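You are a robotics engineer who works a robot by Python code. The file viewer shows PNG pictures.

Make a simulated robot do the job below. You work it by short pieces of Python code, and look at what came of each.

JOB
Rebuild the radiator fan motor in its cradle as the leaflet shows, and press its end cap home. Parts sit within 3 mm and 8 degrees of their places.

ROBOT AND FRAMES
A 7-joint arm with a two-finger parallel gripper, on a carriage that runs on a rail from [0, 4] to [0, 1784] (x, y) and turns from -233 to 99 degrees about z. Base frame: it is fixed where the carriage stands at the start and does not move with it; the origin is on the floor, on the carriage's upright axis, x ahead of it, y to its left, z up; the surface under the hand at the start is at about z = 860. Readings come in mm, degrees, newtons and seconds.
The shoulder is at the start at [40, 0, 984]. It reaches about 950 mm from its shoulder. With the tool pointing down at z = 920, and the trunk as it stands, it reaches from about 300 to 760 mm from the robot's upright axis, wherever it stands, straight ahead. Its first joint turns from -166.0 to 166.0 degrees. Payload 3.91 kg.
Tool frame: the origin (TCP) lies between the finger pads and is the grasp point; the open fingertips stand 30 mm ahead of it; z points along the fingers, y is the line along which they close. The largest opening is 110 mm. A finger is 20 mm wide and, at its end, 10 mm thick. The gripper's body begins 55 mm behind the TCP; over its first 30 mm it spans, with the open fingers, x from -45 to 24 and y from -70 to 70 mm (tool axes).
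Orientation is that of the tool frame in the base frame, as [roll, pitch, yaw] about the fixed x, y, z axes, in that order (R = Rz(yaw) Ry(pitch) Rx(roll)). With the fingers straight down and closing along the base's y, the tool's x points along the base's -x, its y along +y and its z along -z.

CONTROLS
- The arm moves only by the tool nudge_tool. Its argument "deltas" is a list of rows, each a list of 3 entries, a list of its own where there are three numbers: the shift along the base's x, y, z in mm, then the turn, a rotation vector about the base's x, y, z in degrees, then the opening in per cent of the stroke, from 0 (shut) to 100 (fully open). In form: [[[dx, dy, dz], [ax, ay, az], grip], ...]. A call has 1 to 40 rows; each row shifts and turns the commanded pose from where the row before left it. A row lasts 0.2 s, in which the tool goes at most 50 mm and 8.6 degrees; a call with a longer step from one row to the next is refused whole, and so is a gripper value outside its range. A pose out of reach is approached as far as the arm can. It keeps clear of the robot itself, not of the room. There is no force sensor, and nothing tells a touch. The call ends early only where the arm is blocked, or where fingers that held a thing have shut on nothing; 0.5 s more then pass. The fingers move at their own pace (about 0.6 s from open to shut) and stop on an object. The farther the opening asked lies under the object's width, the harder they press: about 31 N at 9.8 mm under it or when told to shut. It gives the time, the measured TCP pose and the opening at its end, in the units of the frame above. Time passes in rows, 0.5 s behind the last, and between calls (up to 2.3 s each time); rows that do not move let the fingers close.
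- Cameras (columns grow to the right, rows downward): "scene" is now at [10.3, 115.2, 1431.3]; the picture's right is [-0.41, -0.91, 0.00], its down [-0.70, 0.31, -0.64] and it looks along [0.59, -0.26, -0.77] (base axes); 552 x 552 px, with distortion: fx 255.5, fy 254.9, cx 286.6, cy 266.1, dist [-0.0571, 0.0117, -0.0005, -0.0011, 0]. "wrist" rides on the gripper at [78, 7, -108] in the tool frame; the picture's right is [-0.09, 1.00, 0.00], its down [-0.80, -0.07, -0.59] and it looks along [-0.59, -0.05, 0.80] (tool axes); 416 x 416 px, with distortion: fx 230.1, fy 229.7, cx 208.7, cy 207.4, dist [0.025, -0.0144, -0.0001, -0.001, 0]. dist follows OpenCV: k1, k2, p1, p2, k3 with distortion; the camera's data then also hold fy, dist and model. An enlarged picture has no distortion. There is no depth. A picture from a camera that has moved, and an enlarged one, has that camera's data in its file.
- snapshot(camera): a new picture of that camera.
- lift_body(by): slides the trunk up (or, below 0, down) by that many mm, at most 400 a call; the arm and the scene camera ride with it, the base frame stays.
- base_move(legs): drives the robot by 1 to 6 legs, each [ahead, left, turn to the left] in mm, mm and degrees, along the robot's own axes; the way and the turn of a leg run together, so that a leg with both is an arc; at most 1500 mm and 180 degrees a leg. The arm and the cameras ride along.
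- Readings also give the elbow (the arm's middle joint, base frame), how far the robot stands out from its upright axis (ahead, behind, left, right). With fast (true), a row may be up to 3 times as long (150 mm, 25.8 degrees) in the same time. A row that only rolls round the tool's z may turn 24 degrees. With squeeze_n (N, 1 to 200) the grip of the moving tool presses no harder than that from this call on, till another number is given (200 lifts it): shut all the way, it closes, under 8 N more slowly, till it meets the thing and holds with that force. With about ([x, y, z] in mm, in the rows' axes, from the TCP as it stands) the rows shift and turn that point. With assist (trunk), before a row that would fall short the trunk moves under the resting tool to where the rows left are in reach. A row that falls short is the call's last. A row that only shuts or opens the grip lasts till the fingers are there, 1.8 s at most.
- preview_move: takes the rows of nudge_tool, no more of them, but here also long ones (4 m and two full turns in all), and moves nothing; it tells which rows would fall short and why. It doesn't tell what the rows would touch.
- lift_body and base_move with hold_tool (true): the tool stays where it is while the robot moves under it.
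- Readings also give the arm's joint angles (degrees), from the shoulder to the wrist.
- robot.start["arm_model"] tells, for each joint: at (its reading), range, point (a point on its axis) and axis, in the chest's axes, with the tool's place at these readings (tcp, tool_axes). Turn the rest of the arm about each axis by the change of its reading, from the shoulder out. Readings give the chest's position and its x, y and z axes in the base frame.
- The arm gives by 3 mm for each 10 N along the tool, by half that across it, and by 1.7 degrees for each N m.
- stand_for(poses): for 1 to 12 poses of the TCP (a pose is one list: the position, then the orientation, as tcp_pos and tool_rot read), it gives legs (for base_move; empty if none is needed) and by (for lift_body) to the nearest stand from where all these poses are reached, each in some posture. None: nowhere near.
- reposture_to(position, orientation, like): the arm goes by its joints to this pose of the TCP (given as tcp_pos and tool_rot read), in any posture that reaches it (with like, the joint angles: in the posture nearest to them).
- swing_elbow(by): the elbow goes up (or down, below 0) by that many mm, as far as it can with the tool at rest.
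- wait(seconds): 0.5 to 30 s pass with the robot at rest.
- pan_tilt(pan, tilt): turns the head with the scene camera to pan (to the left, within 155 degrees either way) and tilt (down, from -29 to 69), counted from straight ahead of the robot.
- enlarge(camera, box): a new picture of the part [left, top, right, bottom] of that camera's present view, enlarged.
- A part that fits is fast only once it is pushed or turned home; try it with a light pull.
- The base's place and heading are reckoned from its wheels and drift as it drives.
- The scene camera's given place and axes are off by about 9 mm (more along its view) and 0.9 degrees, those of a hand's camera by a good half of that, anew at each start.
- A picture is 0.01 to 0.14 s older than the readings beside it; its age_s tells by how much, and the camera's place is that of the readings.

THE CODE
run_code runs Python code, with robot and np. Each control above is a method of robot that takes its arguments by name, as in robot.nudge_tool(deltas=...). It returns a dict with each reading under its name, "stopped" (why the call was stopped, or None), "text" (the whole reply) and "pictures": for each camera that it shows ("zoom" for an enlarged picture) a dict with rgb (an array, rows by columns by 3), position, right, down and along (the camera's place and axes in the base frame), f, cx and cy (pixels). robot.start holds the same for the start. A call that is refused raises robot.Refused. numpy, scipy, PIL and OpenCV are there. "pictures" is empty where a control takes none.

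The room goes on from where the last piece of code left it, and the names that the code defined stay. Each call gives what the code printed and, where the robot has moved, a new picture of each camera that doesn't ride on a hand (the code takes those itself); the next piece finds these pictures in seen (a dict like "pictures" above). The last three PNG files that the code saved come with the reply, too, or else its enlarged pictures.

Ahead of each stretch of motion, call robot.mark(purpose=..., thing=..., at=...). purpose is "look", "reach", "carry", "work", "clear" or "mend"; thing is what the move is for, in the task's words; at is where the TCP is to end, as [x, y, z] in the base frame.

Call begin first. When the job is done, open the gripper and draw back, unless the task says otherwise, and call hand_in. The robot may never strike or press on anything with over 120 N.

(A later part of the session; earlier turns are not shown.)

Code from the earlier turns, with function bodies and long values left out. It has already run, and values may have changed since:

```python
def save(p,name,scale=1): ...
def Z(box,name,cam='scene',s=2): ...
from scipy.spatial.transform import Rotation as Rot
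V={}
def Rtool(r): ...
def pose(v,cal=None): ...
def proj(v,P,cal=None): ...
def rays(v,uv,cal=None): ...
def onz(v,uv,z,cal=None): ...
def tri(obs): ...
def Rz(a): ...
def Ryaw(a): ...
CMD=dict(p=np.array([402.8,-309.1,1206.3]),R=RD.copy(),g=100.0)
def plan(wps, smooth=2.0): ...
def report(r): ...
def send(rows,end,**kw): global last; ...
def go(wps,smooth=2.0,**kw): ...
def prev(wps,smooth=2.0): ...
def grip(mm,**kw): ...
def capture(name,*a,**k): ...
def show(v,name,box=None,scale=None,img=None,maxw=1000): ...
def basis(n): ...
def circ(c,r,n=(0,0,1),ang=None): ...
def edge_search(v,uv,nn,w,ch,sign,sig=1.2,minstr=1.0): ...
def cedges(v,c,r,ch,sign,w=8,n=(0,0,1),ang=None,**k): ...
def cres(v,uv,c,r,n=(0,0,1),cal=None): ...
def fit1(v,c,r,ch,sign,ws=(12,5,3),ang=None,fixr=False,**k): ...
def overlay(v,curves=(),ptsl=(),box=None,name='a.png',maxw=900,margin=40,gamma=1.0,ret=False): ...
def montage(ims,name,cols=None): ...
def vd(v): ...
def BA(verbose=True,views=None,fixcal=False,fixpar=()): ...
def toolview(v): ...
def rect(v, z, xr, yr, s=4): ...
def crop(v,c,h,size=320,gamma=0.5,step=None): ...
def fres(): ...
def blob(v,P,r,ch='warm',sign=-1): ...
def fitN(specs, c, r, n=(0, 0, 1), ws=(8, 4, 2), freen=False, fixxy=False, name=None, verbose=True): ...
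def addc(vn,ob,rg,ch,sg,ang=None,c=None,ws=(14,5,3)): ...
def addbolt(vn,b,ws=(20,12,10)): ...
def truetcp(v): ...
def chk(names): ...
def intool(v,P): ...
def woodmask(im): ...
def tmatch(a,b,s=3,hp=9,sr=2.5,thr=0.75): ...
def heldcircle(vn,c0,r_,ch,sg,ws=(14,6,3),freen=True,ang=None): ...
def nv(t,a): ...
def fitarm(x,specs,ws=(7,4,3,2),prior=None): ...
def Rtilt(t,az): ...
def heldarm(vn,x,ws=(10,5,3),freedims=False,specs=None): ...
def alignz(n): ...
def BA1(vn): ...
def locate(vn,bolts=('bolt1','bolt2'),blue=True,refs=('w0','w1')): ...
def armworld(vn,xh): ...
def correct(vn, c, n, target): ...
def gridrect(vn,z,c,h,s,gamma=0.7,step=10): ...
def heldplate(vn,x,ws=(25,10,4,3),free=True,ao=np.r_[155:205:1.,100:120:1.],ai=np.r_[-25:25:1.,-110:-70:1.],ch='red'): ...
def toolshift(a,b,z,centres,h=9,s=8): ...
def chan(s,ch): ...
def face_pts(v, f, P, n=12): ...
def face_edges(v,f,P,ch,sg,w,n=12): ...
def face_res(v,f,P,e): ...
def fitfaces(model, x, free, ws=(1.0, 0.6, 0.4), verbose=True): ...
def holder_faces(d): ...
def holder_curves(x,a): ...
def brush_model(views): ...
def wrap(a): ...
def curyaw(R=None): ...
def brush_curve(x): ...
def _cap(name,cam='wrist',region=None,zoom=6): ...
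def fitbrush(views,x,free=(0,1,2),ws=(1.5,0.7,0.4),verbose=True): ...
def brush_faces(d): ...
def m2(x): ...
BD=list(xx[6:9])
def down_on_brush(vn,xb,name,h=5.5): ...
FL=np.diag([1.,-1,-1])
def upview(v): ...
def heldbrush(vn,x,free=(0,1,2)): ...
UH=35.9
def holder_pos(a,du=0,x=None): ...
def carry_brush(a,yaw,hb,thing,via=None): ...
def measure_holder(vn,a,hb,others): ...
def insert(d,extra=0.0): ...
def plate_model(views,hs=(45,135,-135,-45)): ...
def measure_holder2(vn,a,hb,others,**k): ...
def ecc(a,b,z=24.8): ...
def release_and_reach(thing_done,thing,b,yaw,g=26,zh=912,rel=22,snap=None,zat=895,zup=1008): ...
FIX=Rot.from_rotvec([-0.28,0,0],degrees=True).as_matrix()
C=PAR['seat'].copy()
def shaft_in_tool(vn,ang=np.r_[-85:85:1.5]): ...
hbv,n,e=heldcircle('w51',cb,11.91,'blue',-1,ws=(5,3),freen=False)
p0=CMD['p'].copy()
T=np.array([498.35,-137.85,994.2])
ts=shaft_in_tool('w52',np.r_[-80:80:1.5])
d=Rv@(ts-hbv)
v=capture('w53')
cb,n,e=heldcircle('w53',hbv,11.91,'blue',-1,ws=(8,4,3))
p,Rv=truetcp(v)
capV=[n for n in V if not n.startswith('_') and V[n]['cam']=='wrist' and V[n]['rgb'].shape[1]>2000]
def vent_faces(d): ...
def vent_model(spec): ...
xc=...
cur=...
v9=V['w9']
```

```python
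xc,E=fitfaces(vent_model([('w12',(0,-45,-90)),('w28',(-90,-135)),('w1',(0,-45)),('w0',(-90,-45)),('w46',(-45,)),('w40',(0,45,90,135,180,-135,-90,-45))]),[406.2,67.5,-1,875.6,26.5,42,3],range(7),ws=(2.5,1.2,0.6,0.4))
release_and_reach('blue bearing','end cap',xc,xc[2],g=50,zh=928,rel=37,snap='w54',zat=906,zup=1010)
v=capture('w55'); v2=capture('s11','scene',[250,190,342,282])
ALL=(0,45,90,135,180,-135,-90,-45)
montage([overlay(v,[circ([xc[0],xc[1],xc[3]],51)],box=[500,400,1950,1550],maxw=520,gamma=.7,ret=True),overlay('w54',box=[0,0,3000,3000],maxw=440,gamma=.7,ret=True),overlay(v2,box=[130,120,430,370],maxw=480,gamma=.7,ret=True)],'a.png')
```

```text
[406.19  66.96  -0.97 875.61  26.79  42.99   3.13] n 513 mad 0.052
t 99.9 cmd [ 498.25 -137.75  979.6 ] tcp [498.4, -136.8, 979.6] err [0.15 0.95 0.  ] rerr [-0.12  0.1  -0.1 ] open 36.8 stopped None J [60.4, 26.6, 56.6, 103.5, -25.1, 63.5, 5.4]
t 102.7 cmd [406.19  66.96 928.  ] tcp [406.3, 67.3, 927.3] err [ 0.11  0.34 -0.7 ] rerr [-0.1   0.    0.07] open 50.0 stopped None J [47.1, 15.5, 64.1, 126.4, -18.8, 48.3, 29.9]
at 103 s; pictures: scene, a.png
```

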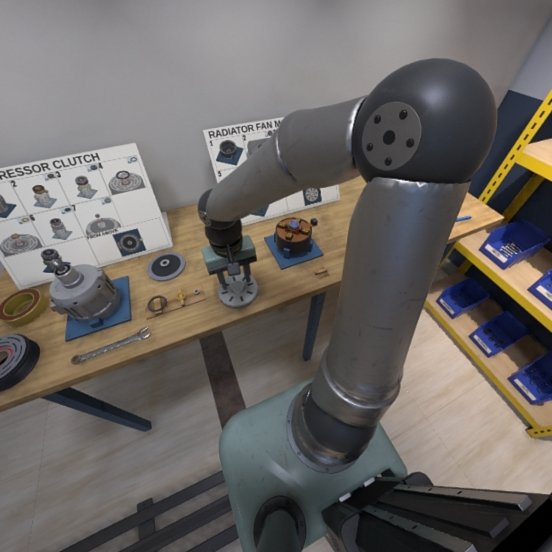

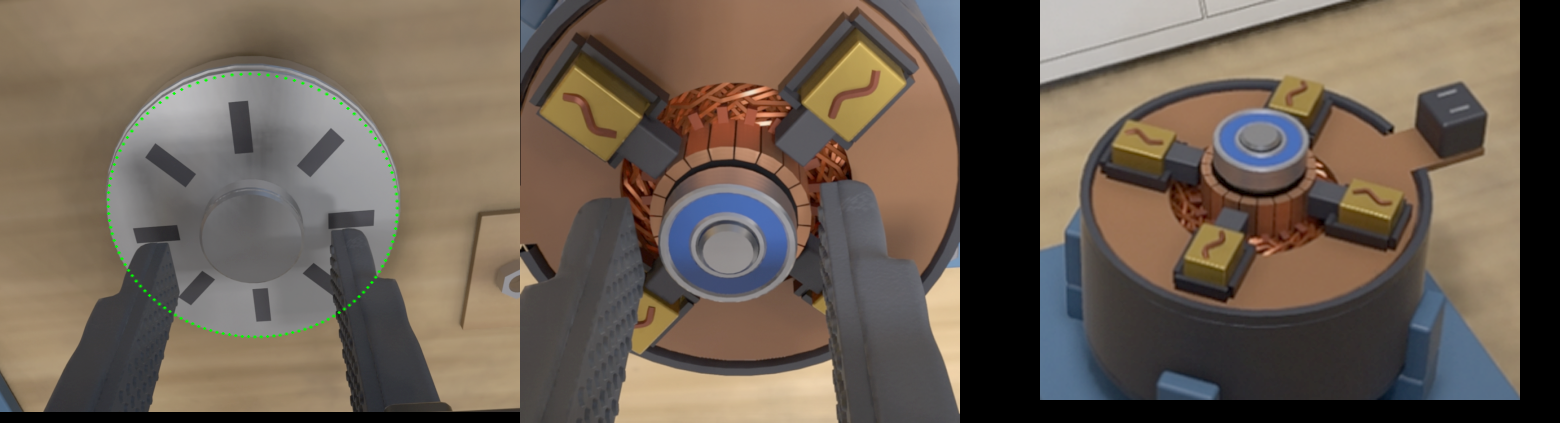

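```python
def heldcap(vn,x,As=(0,45,-45,180),ws=(2.0,0.8,0.4),free=(0,1,2,3)):
    V['_u']=upview(V[vn]); return fitfaces(vent_model([('_u',As)]),x,list(free),ws=ws)
cur=[]
for a in (45,135,-135,-45):
    t_=np.radians(a-0.2); cur.append(brush_curve(np.array([C[0]+UH*np.cos(t_),C[1]+UH*np.sin(t_),a+179.8,932.75,*BD]))[1])
cur.append(circ([C[0],C[1],954.2],11.9))
montage([overlay(n,cur,maxw=560,margin=30,gamma=.7,ret=True) for n in ['s11','w46']],'a.png')
hc,E=heldcap('w55',[0,0,0,-52,*xc[4:]],As=(0,45,-45,90,-90,180))
p,Rv=truetcp(V['w55']); d=Rv@FL@[hc[0],hc[1],hc[3]]; p0=CMD['p'].copy(); print(d)
assert np.abs(d[:2]).max()<3
r=go([dict(p=p0+[d[0],d[1],-9],v=9),dict(p=p0+[d[0],d[1],d[2]+30.2],v=7)],smooth=1.3)
r=grip(0,squeeze_n=200)
v=capture('w56',region=[110,85,290,245]); hc,E=heldcap('w56',[0,0,0,-30.2,*xc[4:]])
overlay('_u',ptsl=[E['_u']],maxw=500,margin=150,name='b.png')
```

```text
[  1.47   0.34  -0.01 -51.97  26.79  42.99   3.13] n 288 mad 0.057
[ -1.41  -0.26 -51.97]
t 104.0 cmd [404.78  66.7  906.23] tcp [403.5, 65.9, 906.7] err [-1.28 -0.8   0.47] rerr [-0.1   0.    0.07] open 50.0 stopped None J [44.0, 17.8, 61.1, 128.1, -22.2, 45.3, 32.8]
t 105.0 cmd [404.78  66.7  906.23] tcp [403.7, 65.9, 906.4] err [-1.08 -0.8   0.17] rerr [-0.1   0.   -0.03] open 34.9 stopped None J [43.9, 17.9, 61.0, 128.1, -22.3, 45.3, 32.8]
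[ -0.38  -0.02  -0.05 -30.58  26.79  42.99   3.13] n 192 mad 0.047
b.png box [68, 94, 980, 959] scale 0.548
at 105 s; pictures: scene, a.png, b.png
```

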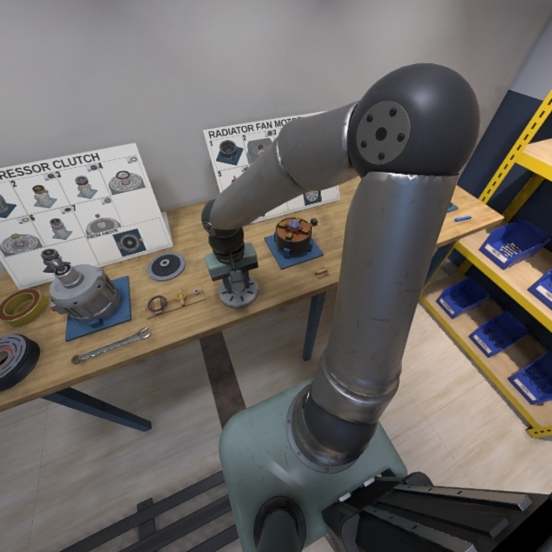

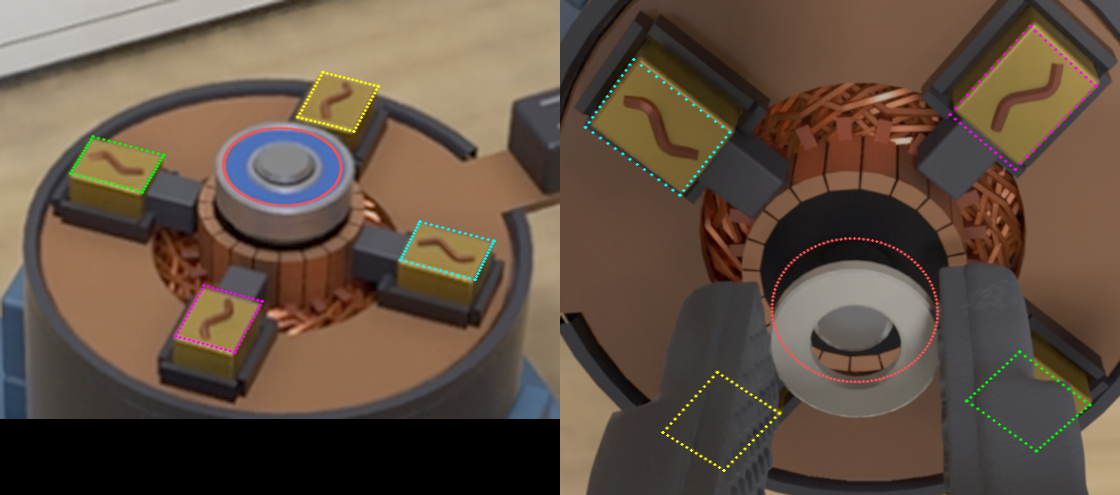

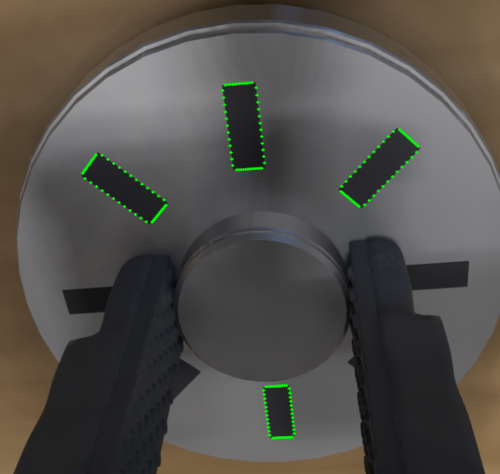

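```python
robot.mark(purpose='carry',thing='end cap',at=[498,-137,980])
p0=CMD['p'].copy(); T=np.array([498.3,-137.5,996.0])
r=go([dict(p=p0+[0,0,45],v=22),dict(p=[424,25,1020],v=32),dict(p=T+[0,0,27],R=FIX@Ryaw(-0.15),v=32),dict(T=0.4),dict(p=T,v=11)])
v=capture('w57'); locate('w57',blue=False,refs=('w0','w1','w46'))
hc,E=heldcap('w57',hc,ws=(0.8,0.4))
def capworld(vn,hc):
    p,Rv=truetcp(V[vn]); w=p+Rv@FL@[hc[0],hc[1],hc[3]]; print('cap top world',w,'off',w[:2]-C[:2],'tool tilt',np.degrees(Rv[:2,2]),'yaw',round(curyaw(Rv)+hc[2],2)); return w
w=capworld('w57',hc)
v2=capture('s12','scene',[250,190,342,282])
montage([overlay(v,box=[500,300,1950,1550],maxw=560,gamma=.7,ret=True),overlay(v2,[circ(w-[0,0,16],52.8)],box=[110,80,450,400],maxw=520,gamma=.7,ret=True)],'a.png')
```

```text
t 108.7 cmd [ 498.3 -137.5  996. ] tcp [498.1, -136.5, 994.8] err [-0.2  1.  -1.2] rerr [-0.12  0.   -0.25] open 34.9 stopped None J [61.3, 25.7, 57.8, 102.0, -24.2, 65.6, 4.6]
w57 d [ 0.24  0.5   0.13  0.08 -0.01  0.05] {'pr': 0.48, 'bolt1': 0.09, 'bolt2': 0.24, 'w0': 0.18, 'w1': 0.15, 'w46': 0.08}
w57 vis [ 498.84 -137.11  995.02] -cmd [ 0.54  0.39 -0.98] -read [ 0.74 -0.61  0.22] rot-cmd [ 0.04  0.03 -0.18]
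[ -0.37  -0.03  -0.03 -30.54  26.79  42.99   3.13] n 192 mad 0.046
cap top world [ 499.19 -137.21  964.48] off [ 0.72 -0.31] tool tilt [-0.03 -0.24] yaw -0.37
at 109 s; pictures: scene, a.png
```

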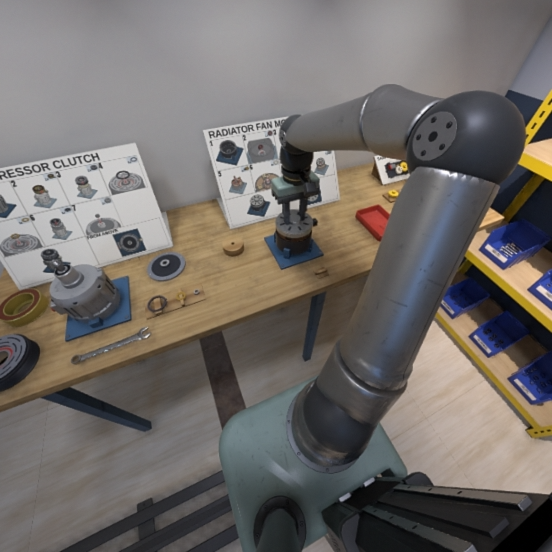

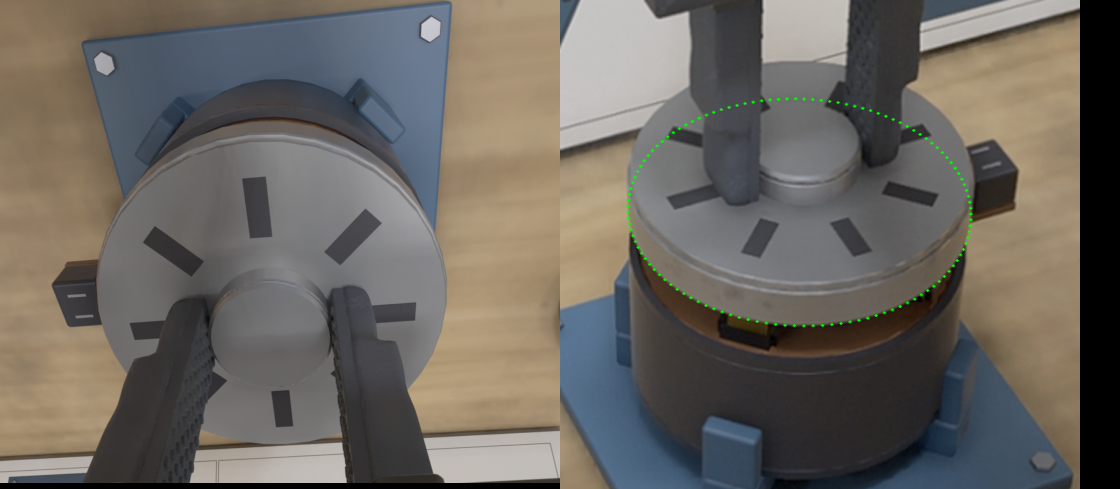

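```python
p0=CMD['p'].copy()
r=go([dict(p=p0+[-0.8,0.0,-3],R=Rot.from_rotvec([0.2,0,0.1],degrees=True).as_matrix()@CMD['R'],T=1.2),dict(p=p0+[-0.8,0.0,-14.7],v=3.5)],smooth=1.0)
v=capture('w58'); locate('w58',blue=False,refs=('w0','w1','w46'))
hc,E=heldcap('w58',hc,ws=(0.8,0.4)); w=capworld('w58',hc)
v2=capture('s13','scene',[250,190,342,282])
montage([overlay(v,box=[500,300,1950,1550],maxw=560,gamma=.7,ret=True),overlay(v2,box=[110,80,450,400],maxw=520,gamma=.7,ret=True)],'a.png')
```

```text
t 110.0 cmd [ 497.5 -137.5  981.3] tcp [497.9, -135.9, 982.0] err [0.4 1.6 0.7] rerr [-0.22  0.   -0.25] open 34.9 stopped None J [60.6, 26.4, 57.0, 103.3, -24.9, 63.8, 5.3]
w58 d [ 0.09 -0.23  0.49  0.07  0.14  0.03] {'pr': 0.71, 'bolt1': 0.04, 'bolt2': 0.22, 'w0': 0.19, 'w1': 0.15, 'w46': 0.09}
w58 vis [ 498.16 -136.62  981.94] -cmd [0.66 0.88 0.64] -read [ 0.26 -0.72 -0.06] rot-cmd [-0.16 -0.01 -0.28]
[ -0.37  -0.03  -0.03 -30.54  26.79  42.99   3.13] n 192 mad 0.044
cap top world [ 498.54 -136.71  951.4 ] off [0.07 0.19] tool tilt [ 0.01 -0.24] yaw -0.36
at 110 s; pictures: scene, a.png
```

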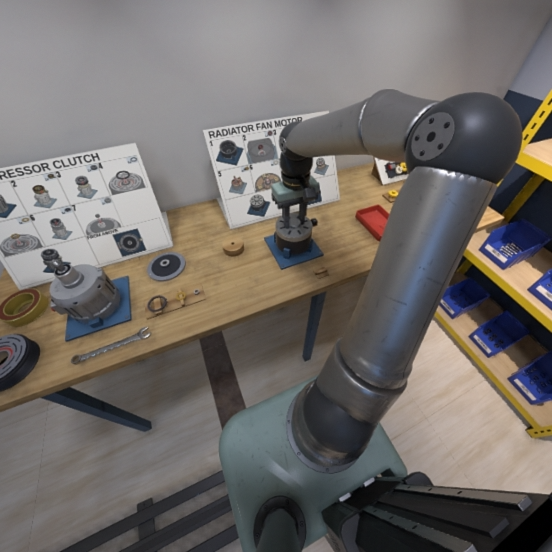

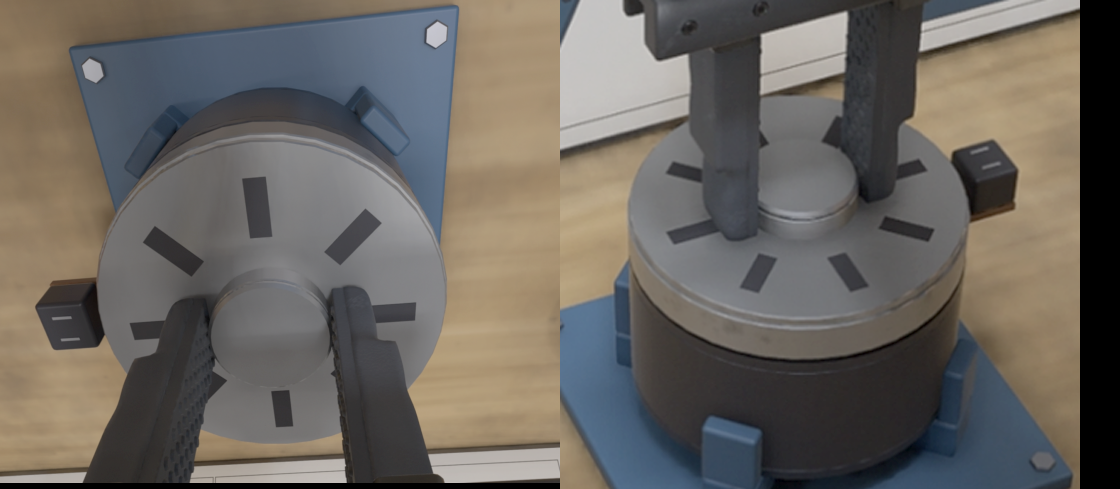

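```python
robot.mark(purpose='work',thing='end cap',at=[498,-137,980])
pc=CMD['p'].copy()
r=go([dict(p=pc+[0,-0.2,-12],v=3),dict(T=1.5)],smooth=1.0)
v=capture('w59'); locate('w59',blue=False,refs=('w0','w1','w46'))
hc,E=heldcap('w59',hc,ws=(1.2,0.8,0.4)); w=capworld('w59',hc)
v2=capture('s14','scene',[250,190,342,282])
montage([overlay(v,box=[500,300,1950,1550],maxw=560,gamma=.7,ret=True),overlay(v2,box=[110,80,450,400],maxw=520,gamma=.7,ret=True)],'a.png')
```

```text
t 111.5 cmd [ 497.5 -137.7  969.3] tcp [499.3, -137.2, 980.4] err [ 1.8  0.5 11.1] rerr [-0.02 -0.4  -0.15] open 34.9 stopped None J [60.5, 26.6, 56.8, 103.4, -24.9, 63.3, 5.1]
w59 d [-1.62 -0.04  0.25  0.06  0.05 -0.07] {'pr': 0.94, 'bolt1': 0.04, 'bolt2': 0.15, 'w0': 0.18, 'w1': 0.16, 'w46': 0.08}
w59 vis [ 498.02 -136.9   980.57] -cmd [ 0.52  0.8  11.27] -read [-1.28  0.3   0.17] rot-cmd [ 0.06 -0.31 -0.25]
[ -0.5    0.    -0.03 -30.72  26.79  42.99   3.13] n 192 mad 0.047
cap top world [ 498.69 -136.92  949.85] off [ 0.22 -0.01] tool tilt [ 0.31 -0.02] yaw -0.34
at 112 s; pictures: scene, a.png
```

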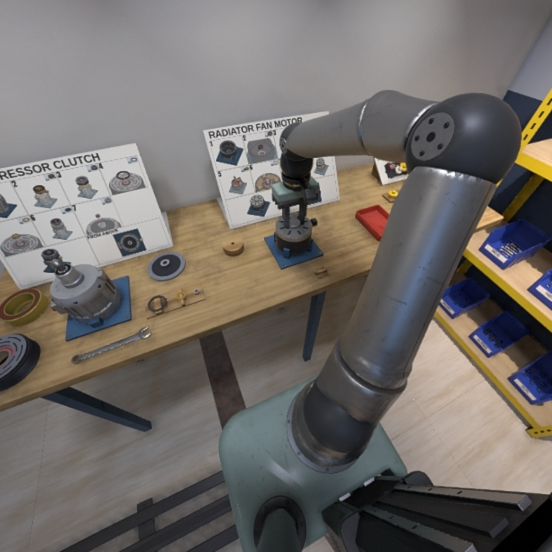

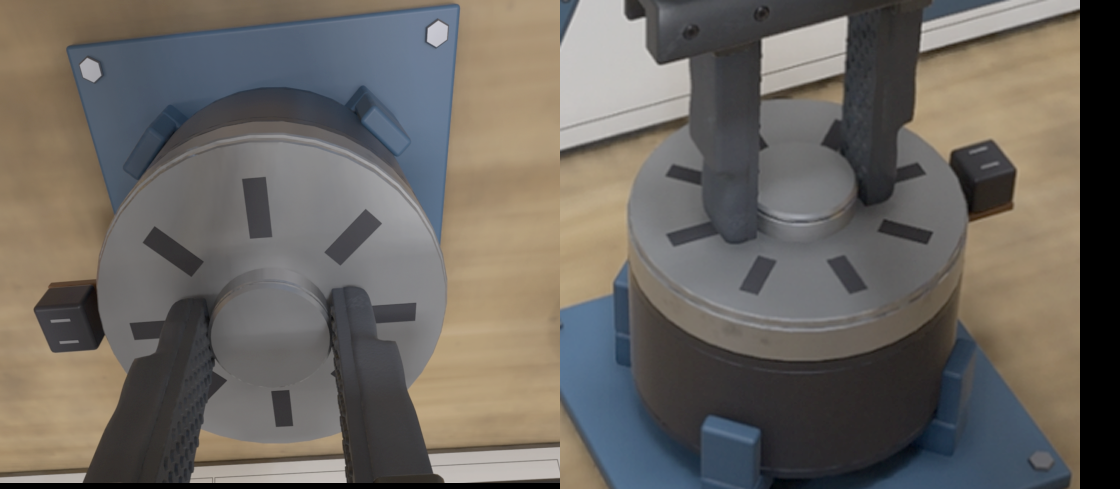

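```python
r=go([dict(p=[CMD['p'][0],CMD['p'][1],983.4],v=4)],smooth=1.2)
v=capture('w60'); locate('w60',blue=False,refs=('w0','w1','w46'))
hc,E=heldcap('w60',hc,ws=(1.5,0.8,0.4)); w=capworld('w60',hc)
v2=capture('s15','scene',[250,190,342,282])
overlay(v2,box=[110,80,450,400],maxw=520,gamma=.7)
```

```text
t 112.7 cmd [ 497.5 -137.7  983.4] tcp [499.3, -137.2, 980.4] err [ 1.8  0.5 -3. ] rerr [-0.02 -0.1  -0.25] open 34.9 stopped None J [60.6, 26.2, 56.7, 103.5, -24.5, 63.5, 4.9]
w60 d [-0.26  0.77 -0.76  0.06 -0.02  0.04] {'pr': 0.64, 'bolt1': 0.06, 'bolt2': 0.16, 'w0': 0.19, 'w1': 0.15, 'w46': 0.09}
w60 vis [ 498.11 -136.94  980.6 ] -cmd [ 0.61  0.76 -2.8 ] -read [-1.19  0.26  0.2 ] rot-cmd [ 0.08 -0.12 -0.26]
[ -0.43  -0.02  -0.04 -30.54  26.79  42.99   3.13] n 192 mad 0.036
cap top world [ 498.61 -136.93  950.06] off [ 0.14 -0.02] tool tilt [0.12 0.  ] yaw -0.35
a.png box [110, 80, 450, 400] scale 1.529
at 113 s; pictures: scene, a.png
```

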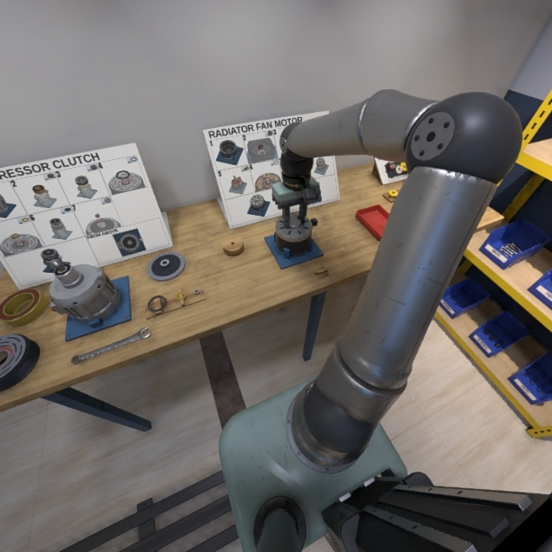

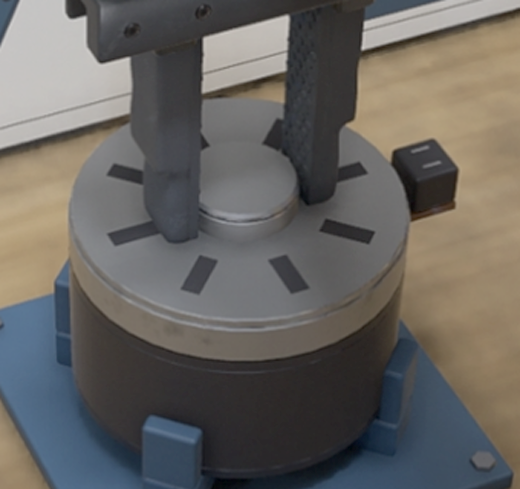

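```python
r=go([dict(p=CMD['p']+[0,0,1.5],v=2)],smooth=0.25)
v=capture('w61'); locate('w61',blue=False,refs=('w0','w1','w46'))
hc,E=heldcap('w61',hc,ws=(1.5,0.8,0.4)); w=capworld('w61',hc)
```

```text
t 113.1 cmd [ 497.5 -137.7  984.9] tcp [499.3, -137.2, 980.4] err [ 1.8  0.5 -4.5] rerr [-0.02 -0.1  -0.25] open 34.9 stopped None J [60.7, 26.1, 56.7, 103.6, -24.4, 63.4, 4.8]
w61 d [-0.29  0.79 -0.79  0.06 -0.02  0.05] {'pr': 0.67, 'bolt1': 0.08, 'bolt2': 0.21, 'w0': 0.2, 'w1': 0.15, 'w46': 0.09}
w61 vis [ 498.1  -136.94  980.58] -cmd [ 0.6   0.76 -4.32] -read [-1.2   0.26  0.18] rot-cmd [ 0.08 -0.12 -0.26]
[ -0.42  -0.02  -0.04 -30.52  26.79  42.99   3.13] n 192 mad 0.035
cap top world [ 498.59 -136.92  950.05] off [ 0.12 -0.02] tool tilt [ 0.12 -0.  ] yaw -0.35
at 113 s; pictures: scene, 1357_zoom.png, 1358_zoom.png, 1359_zoom.png
```

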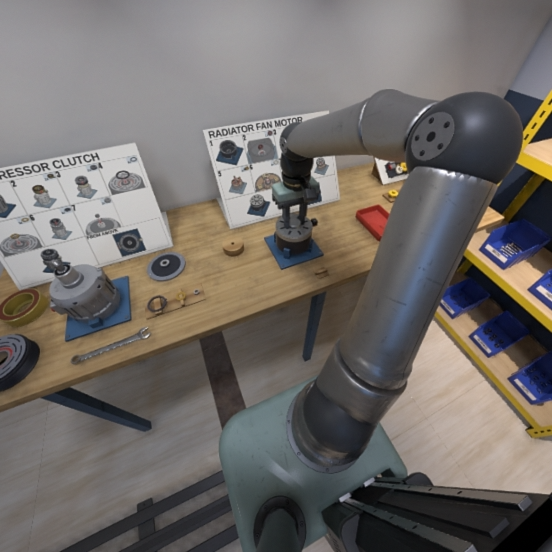

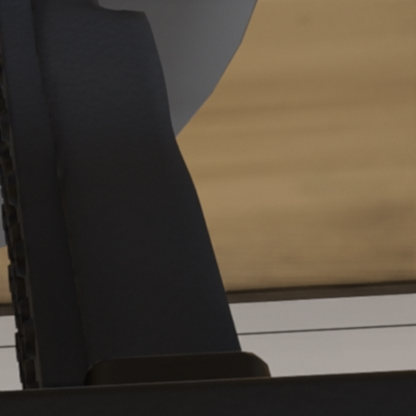

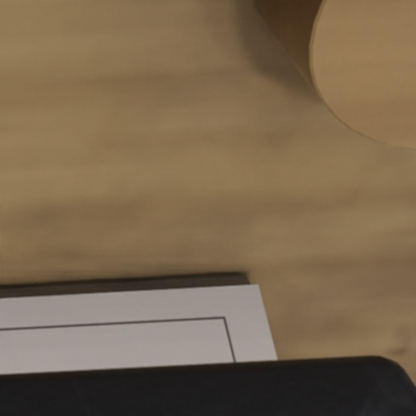

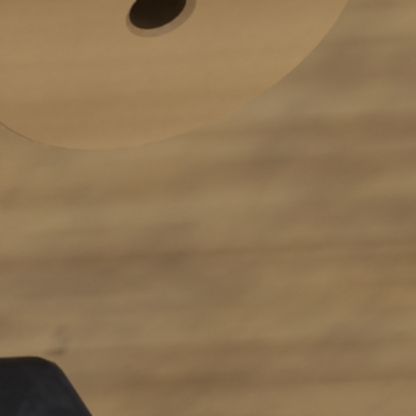

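```python
robot.mark(purpose='clear',thing='end cap',at=[470,-170,1130])
p0=CMD['p'].copy()
rows,end=plan([dict(p=p0+[0,0,55],g=110,v=25),dict(p=[470,-170,1130],v=35)])
r=send([[[0,0,0],[0,0,0],100.],[[0,0,0],[0,0,0],100.]]+rows,end)
v=capture('w62'); locate('w62',blue=False,refs=('w0','w1','w12'))
xf,E=fitfaces(vent_model([('w62',ALL)]),[C[0],C[1],-0.3,950,*xc[4:]],[0,1,2,3],ws=(2,0.8,0.5)); print(C)
v2=capture('s16','scene',[180,170,400,320]); show(v2,'a.png',maxw=1100); show(v,'b.png',maxw=900)
```

```text
t 116.0 cmd [ 470. -170. 1130.] tcp [470.0, -169.4, 1129.3] err [ 0.   0.6 -0.7] rerr [-0.02 -0.3  -0.05] open 109.8 stopped None J [72.0, 16.9, 63.4, 89.5, -15.2, 82.7, -7.5]
w62 d [ 0.26 -0.06 -0.79  0.06 -0.02  0.03] {'pr': 0.51, 'bolt1': 0.44, 'bolt2': 0.18, 'w0': 0.13, 'w1': 0.13, 'w12': 0.12}
w62 vis [ 469.63 -168.85 1129.18] -cmd [-0.37  1.15 -0.82] -read [-0.37  0.55 -0.12] rot-cmd [ 0.07 -0.27 -0.22]
[ 498.6  -136.88   -0.37  949.94   26.79   42.99    3.13] n 384 mad 0.064
[ 498.46 -136.91  890.43]
at 116 s; pictures: scene, a.png, b.png
```

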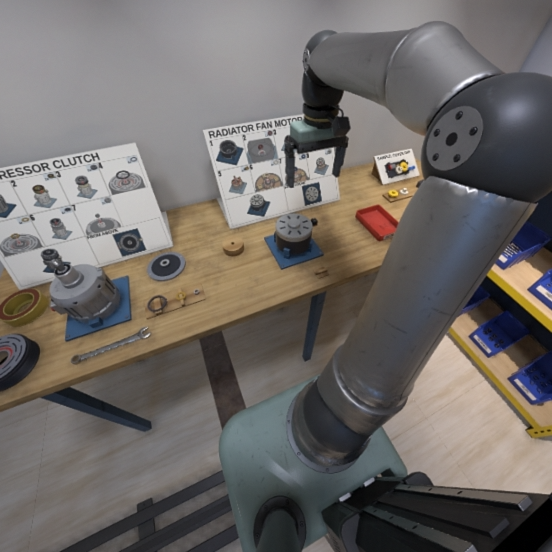

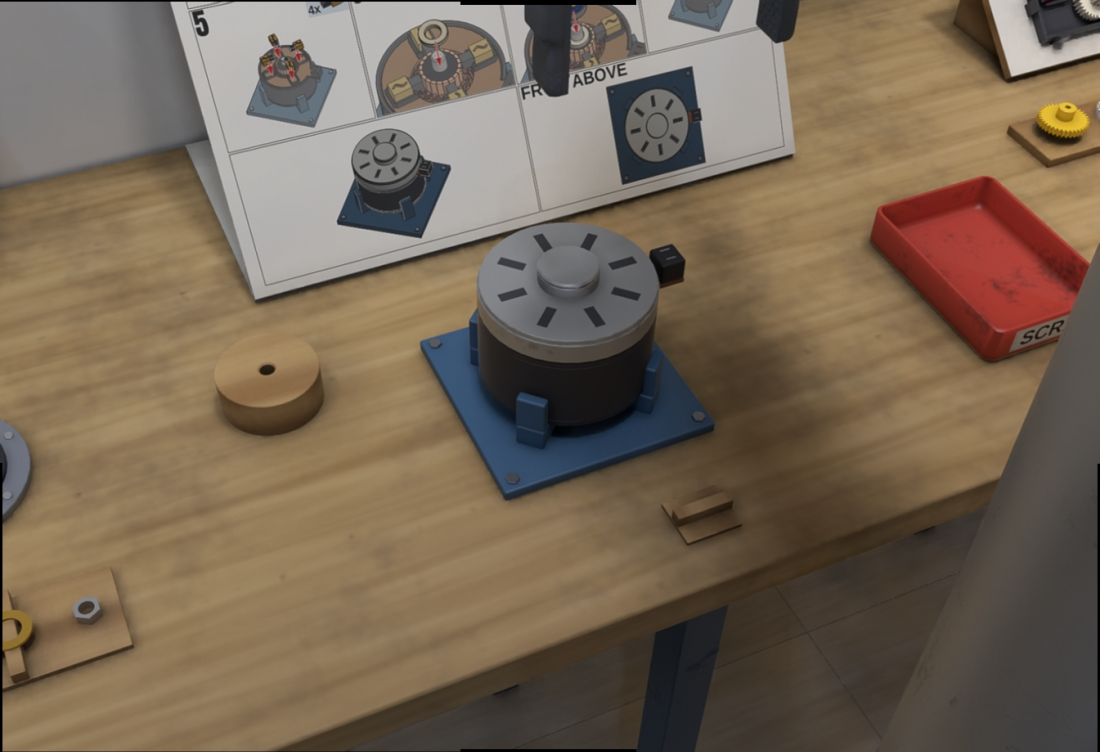

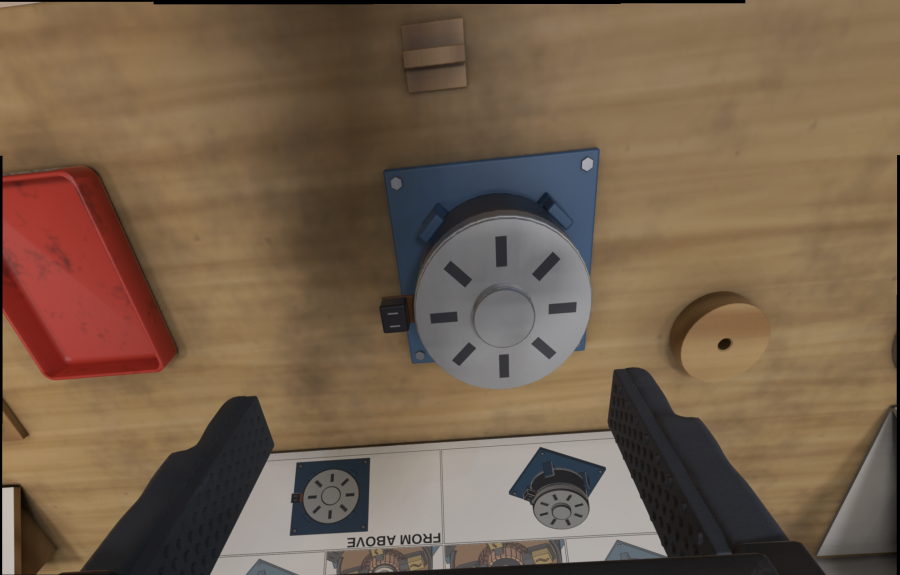

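Request:
hand_in()

```text
Handed in.
```

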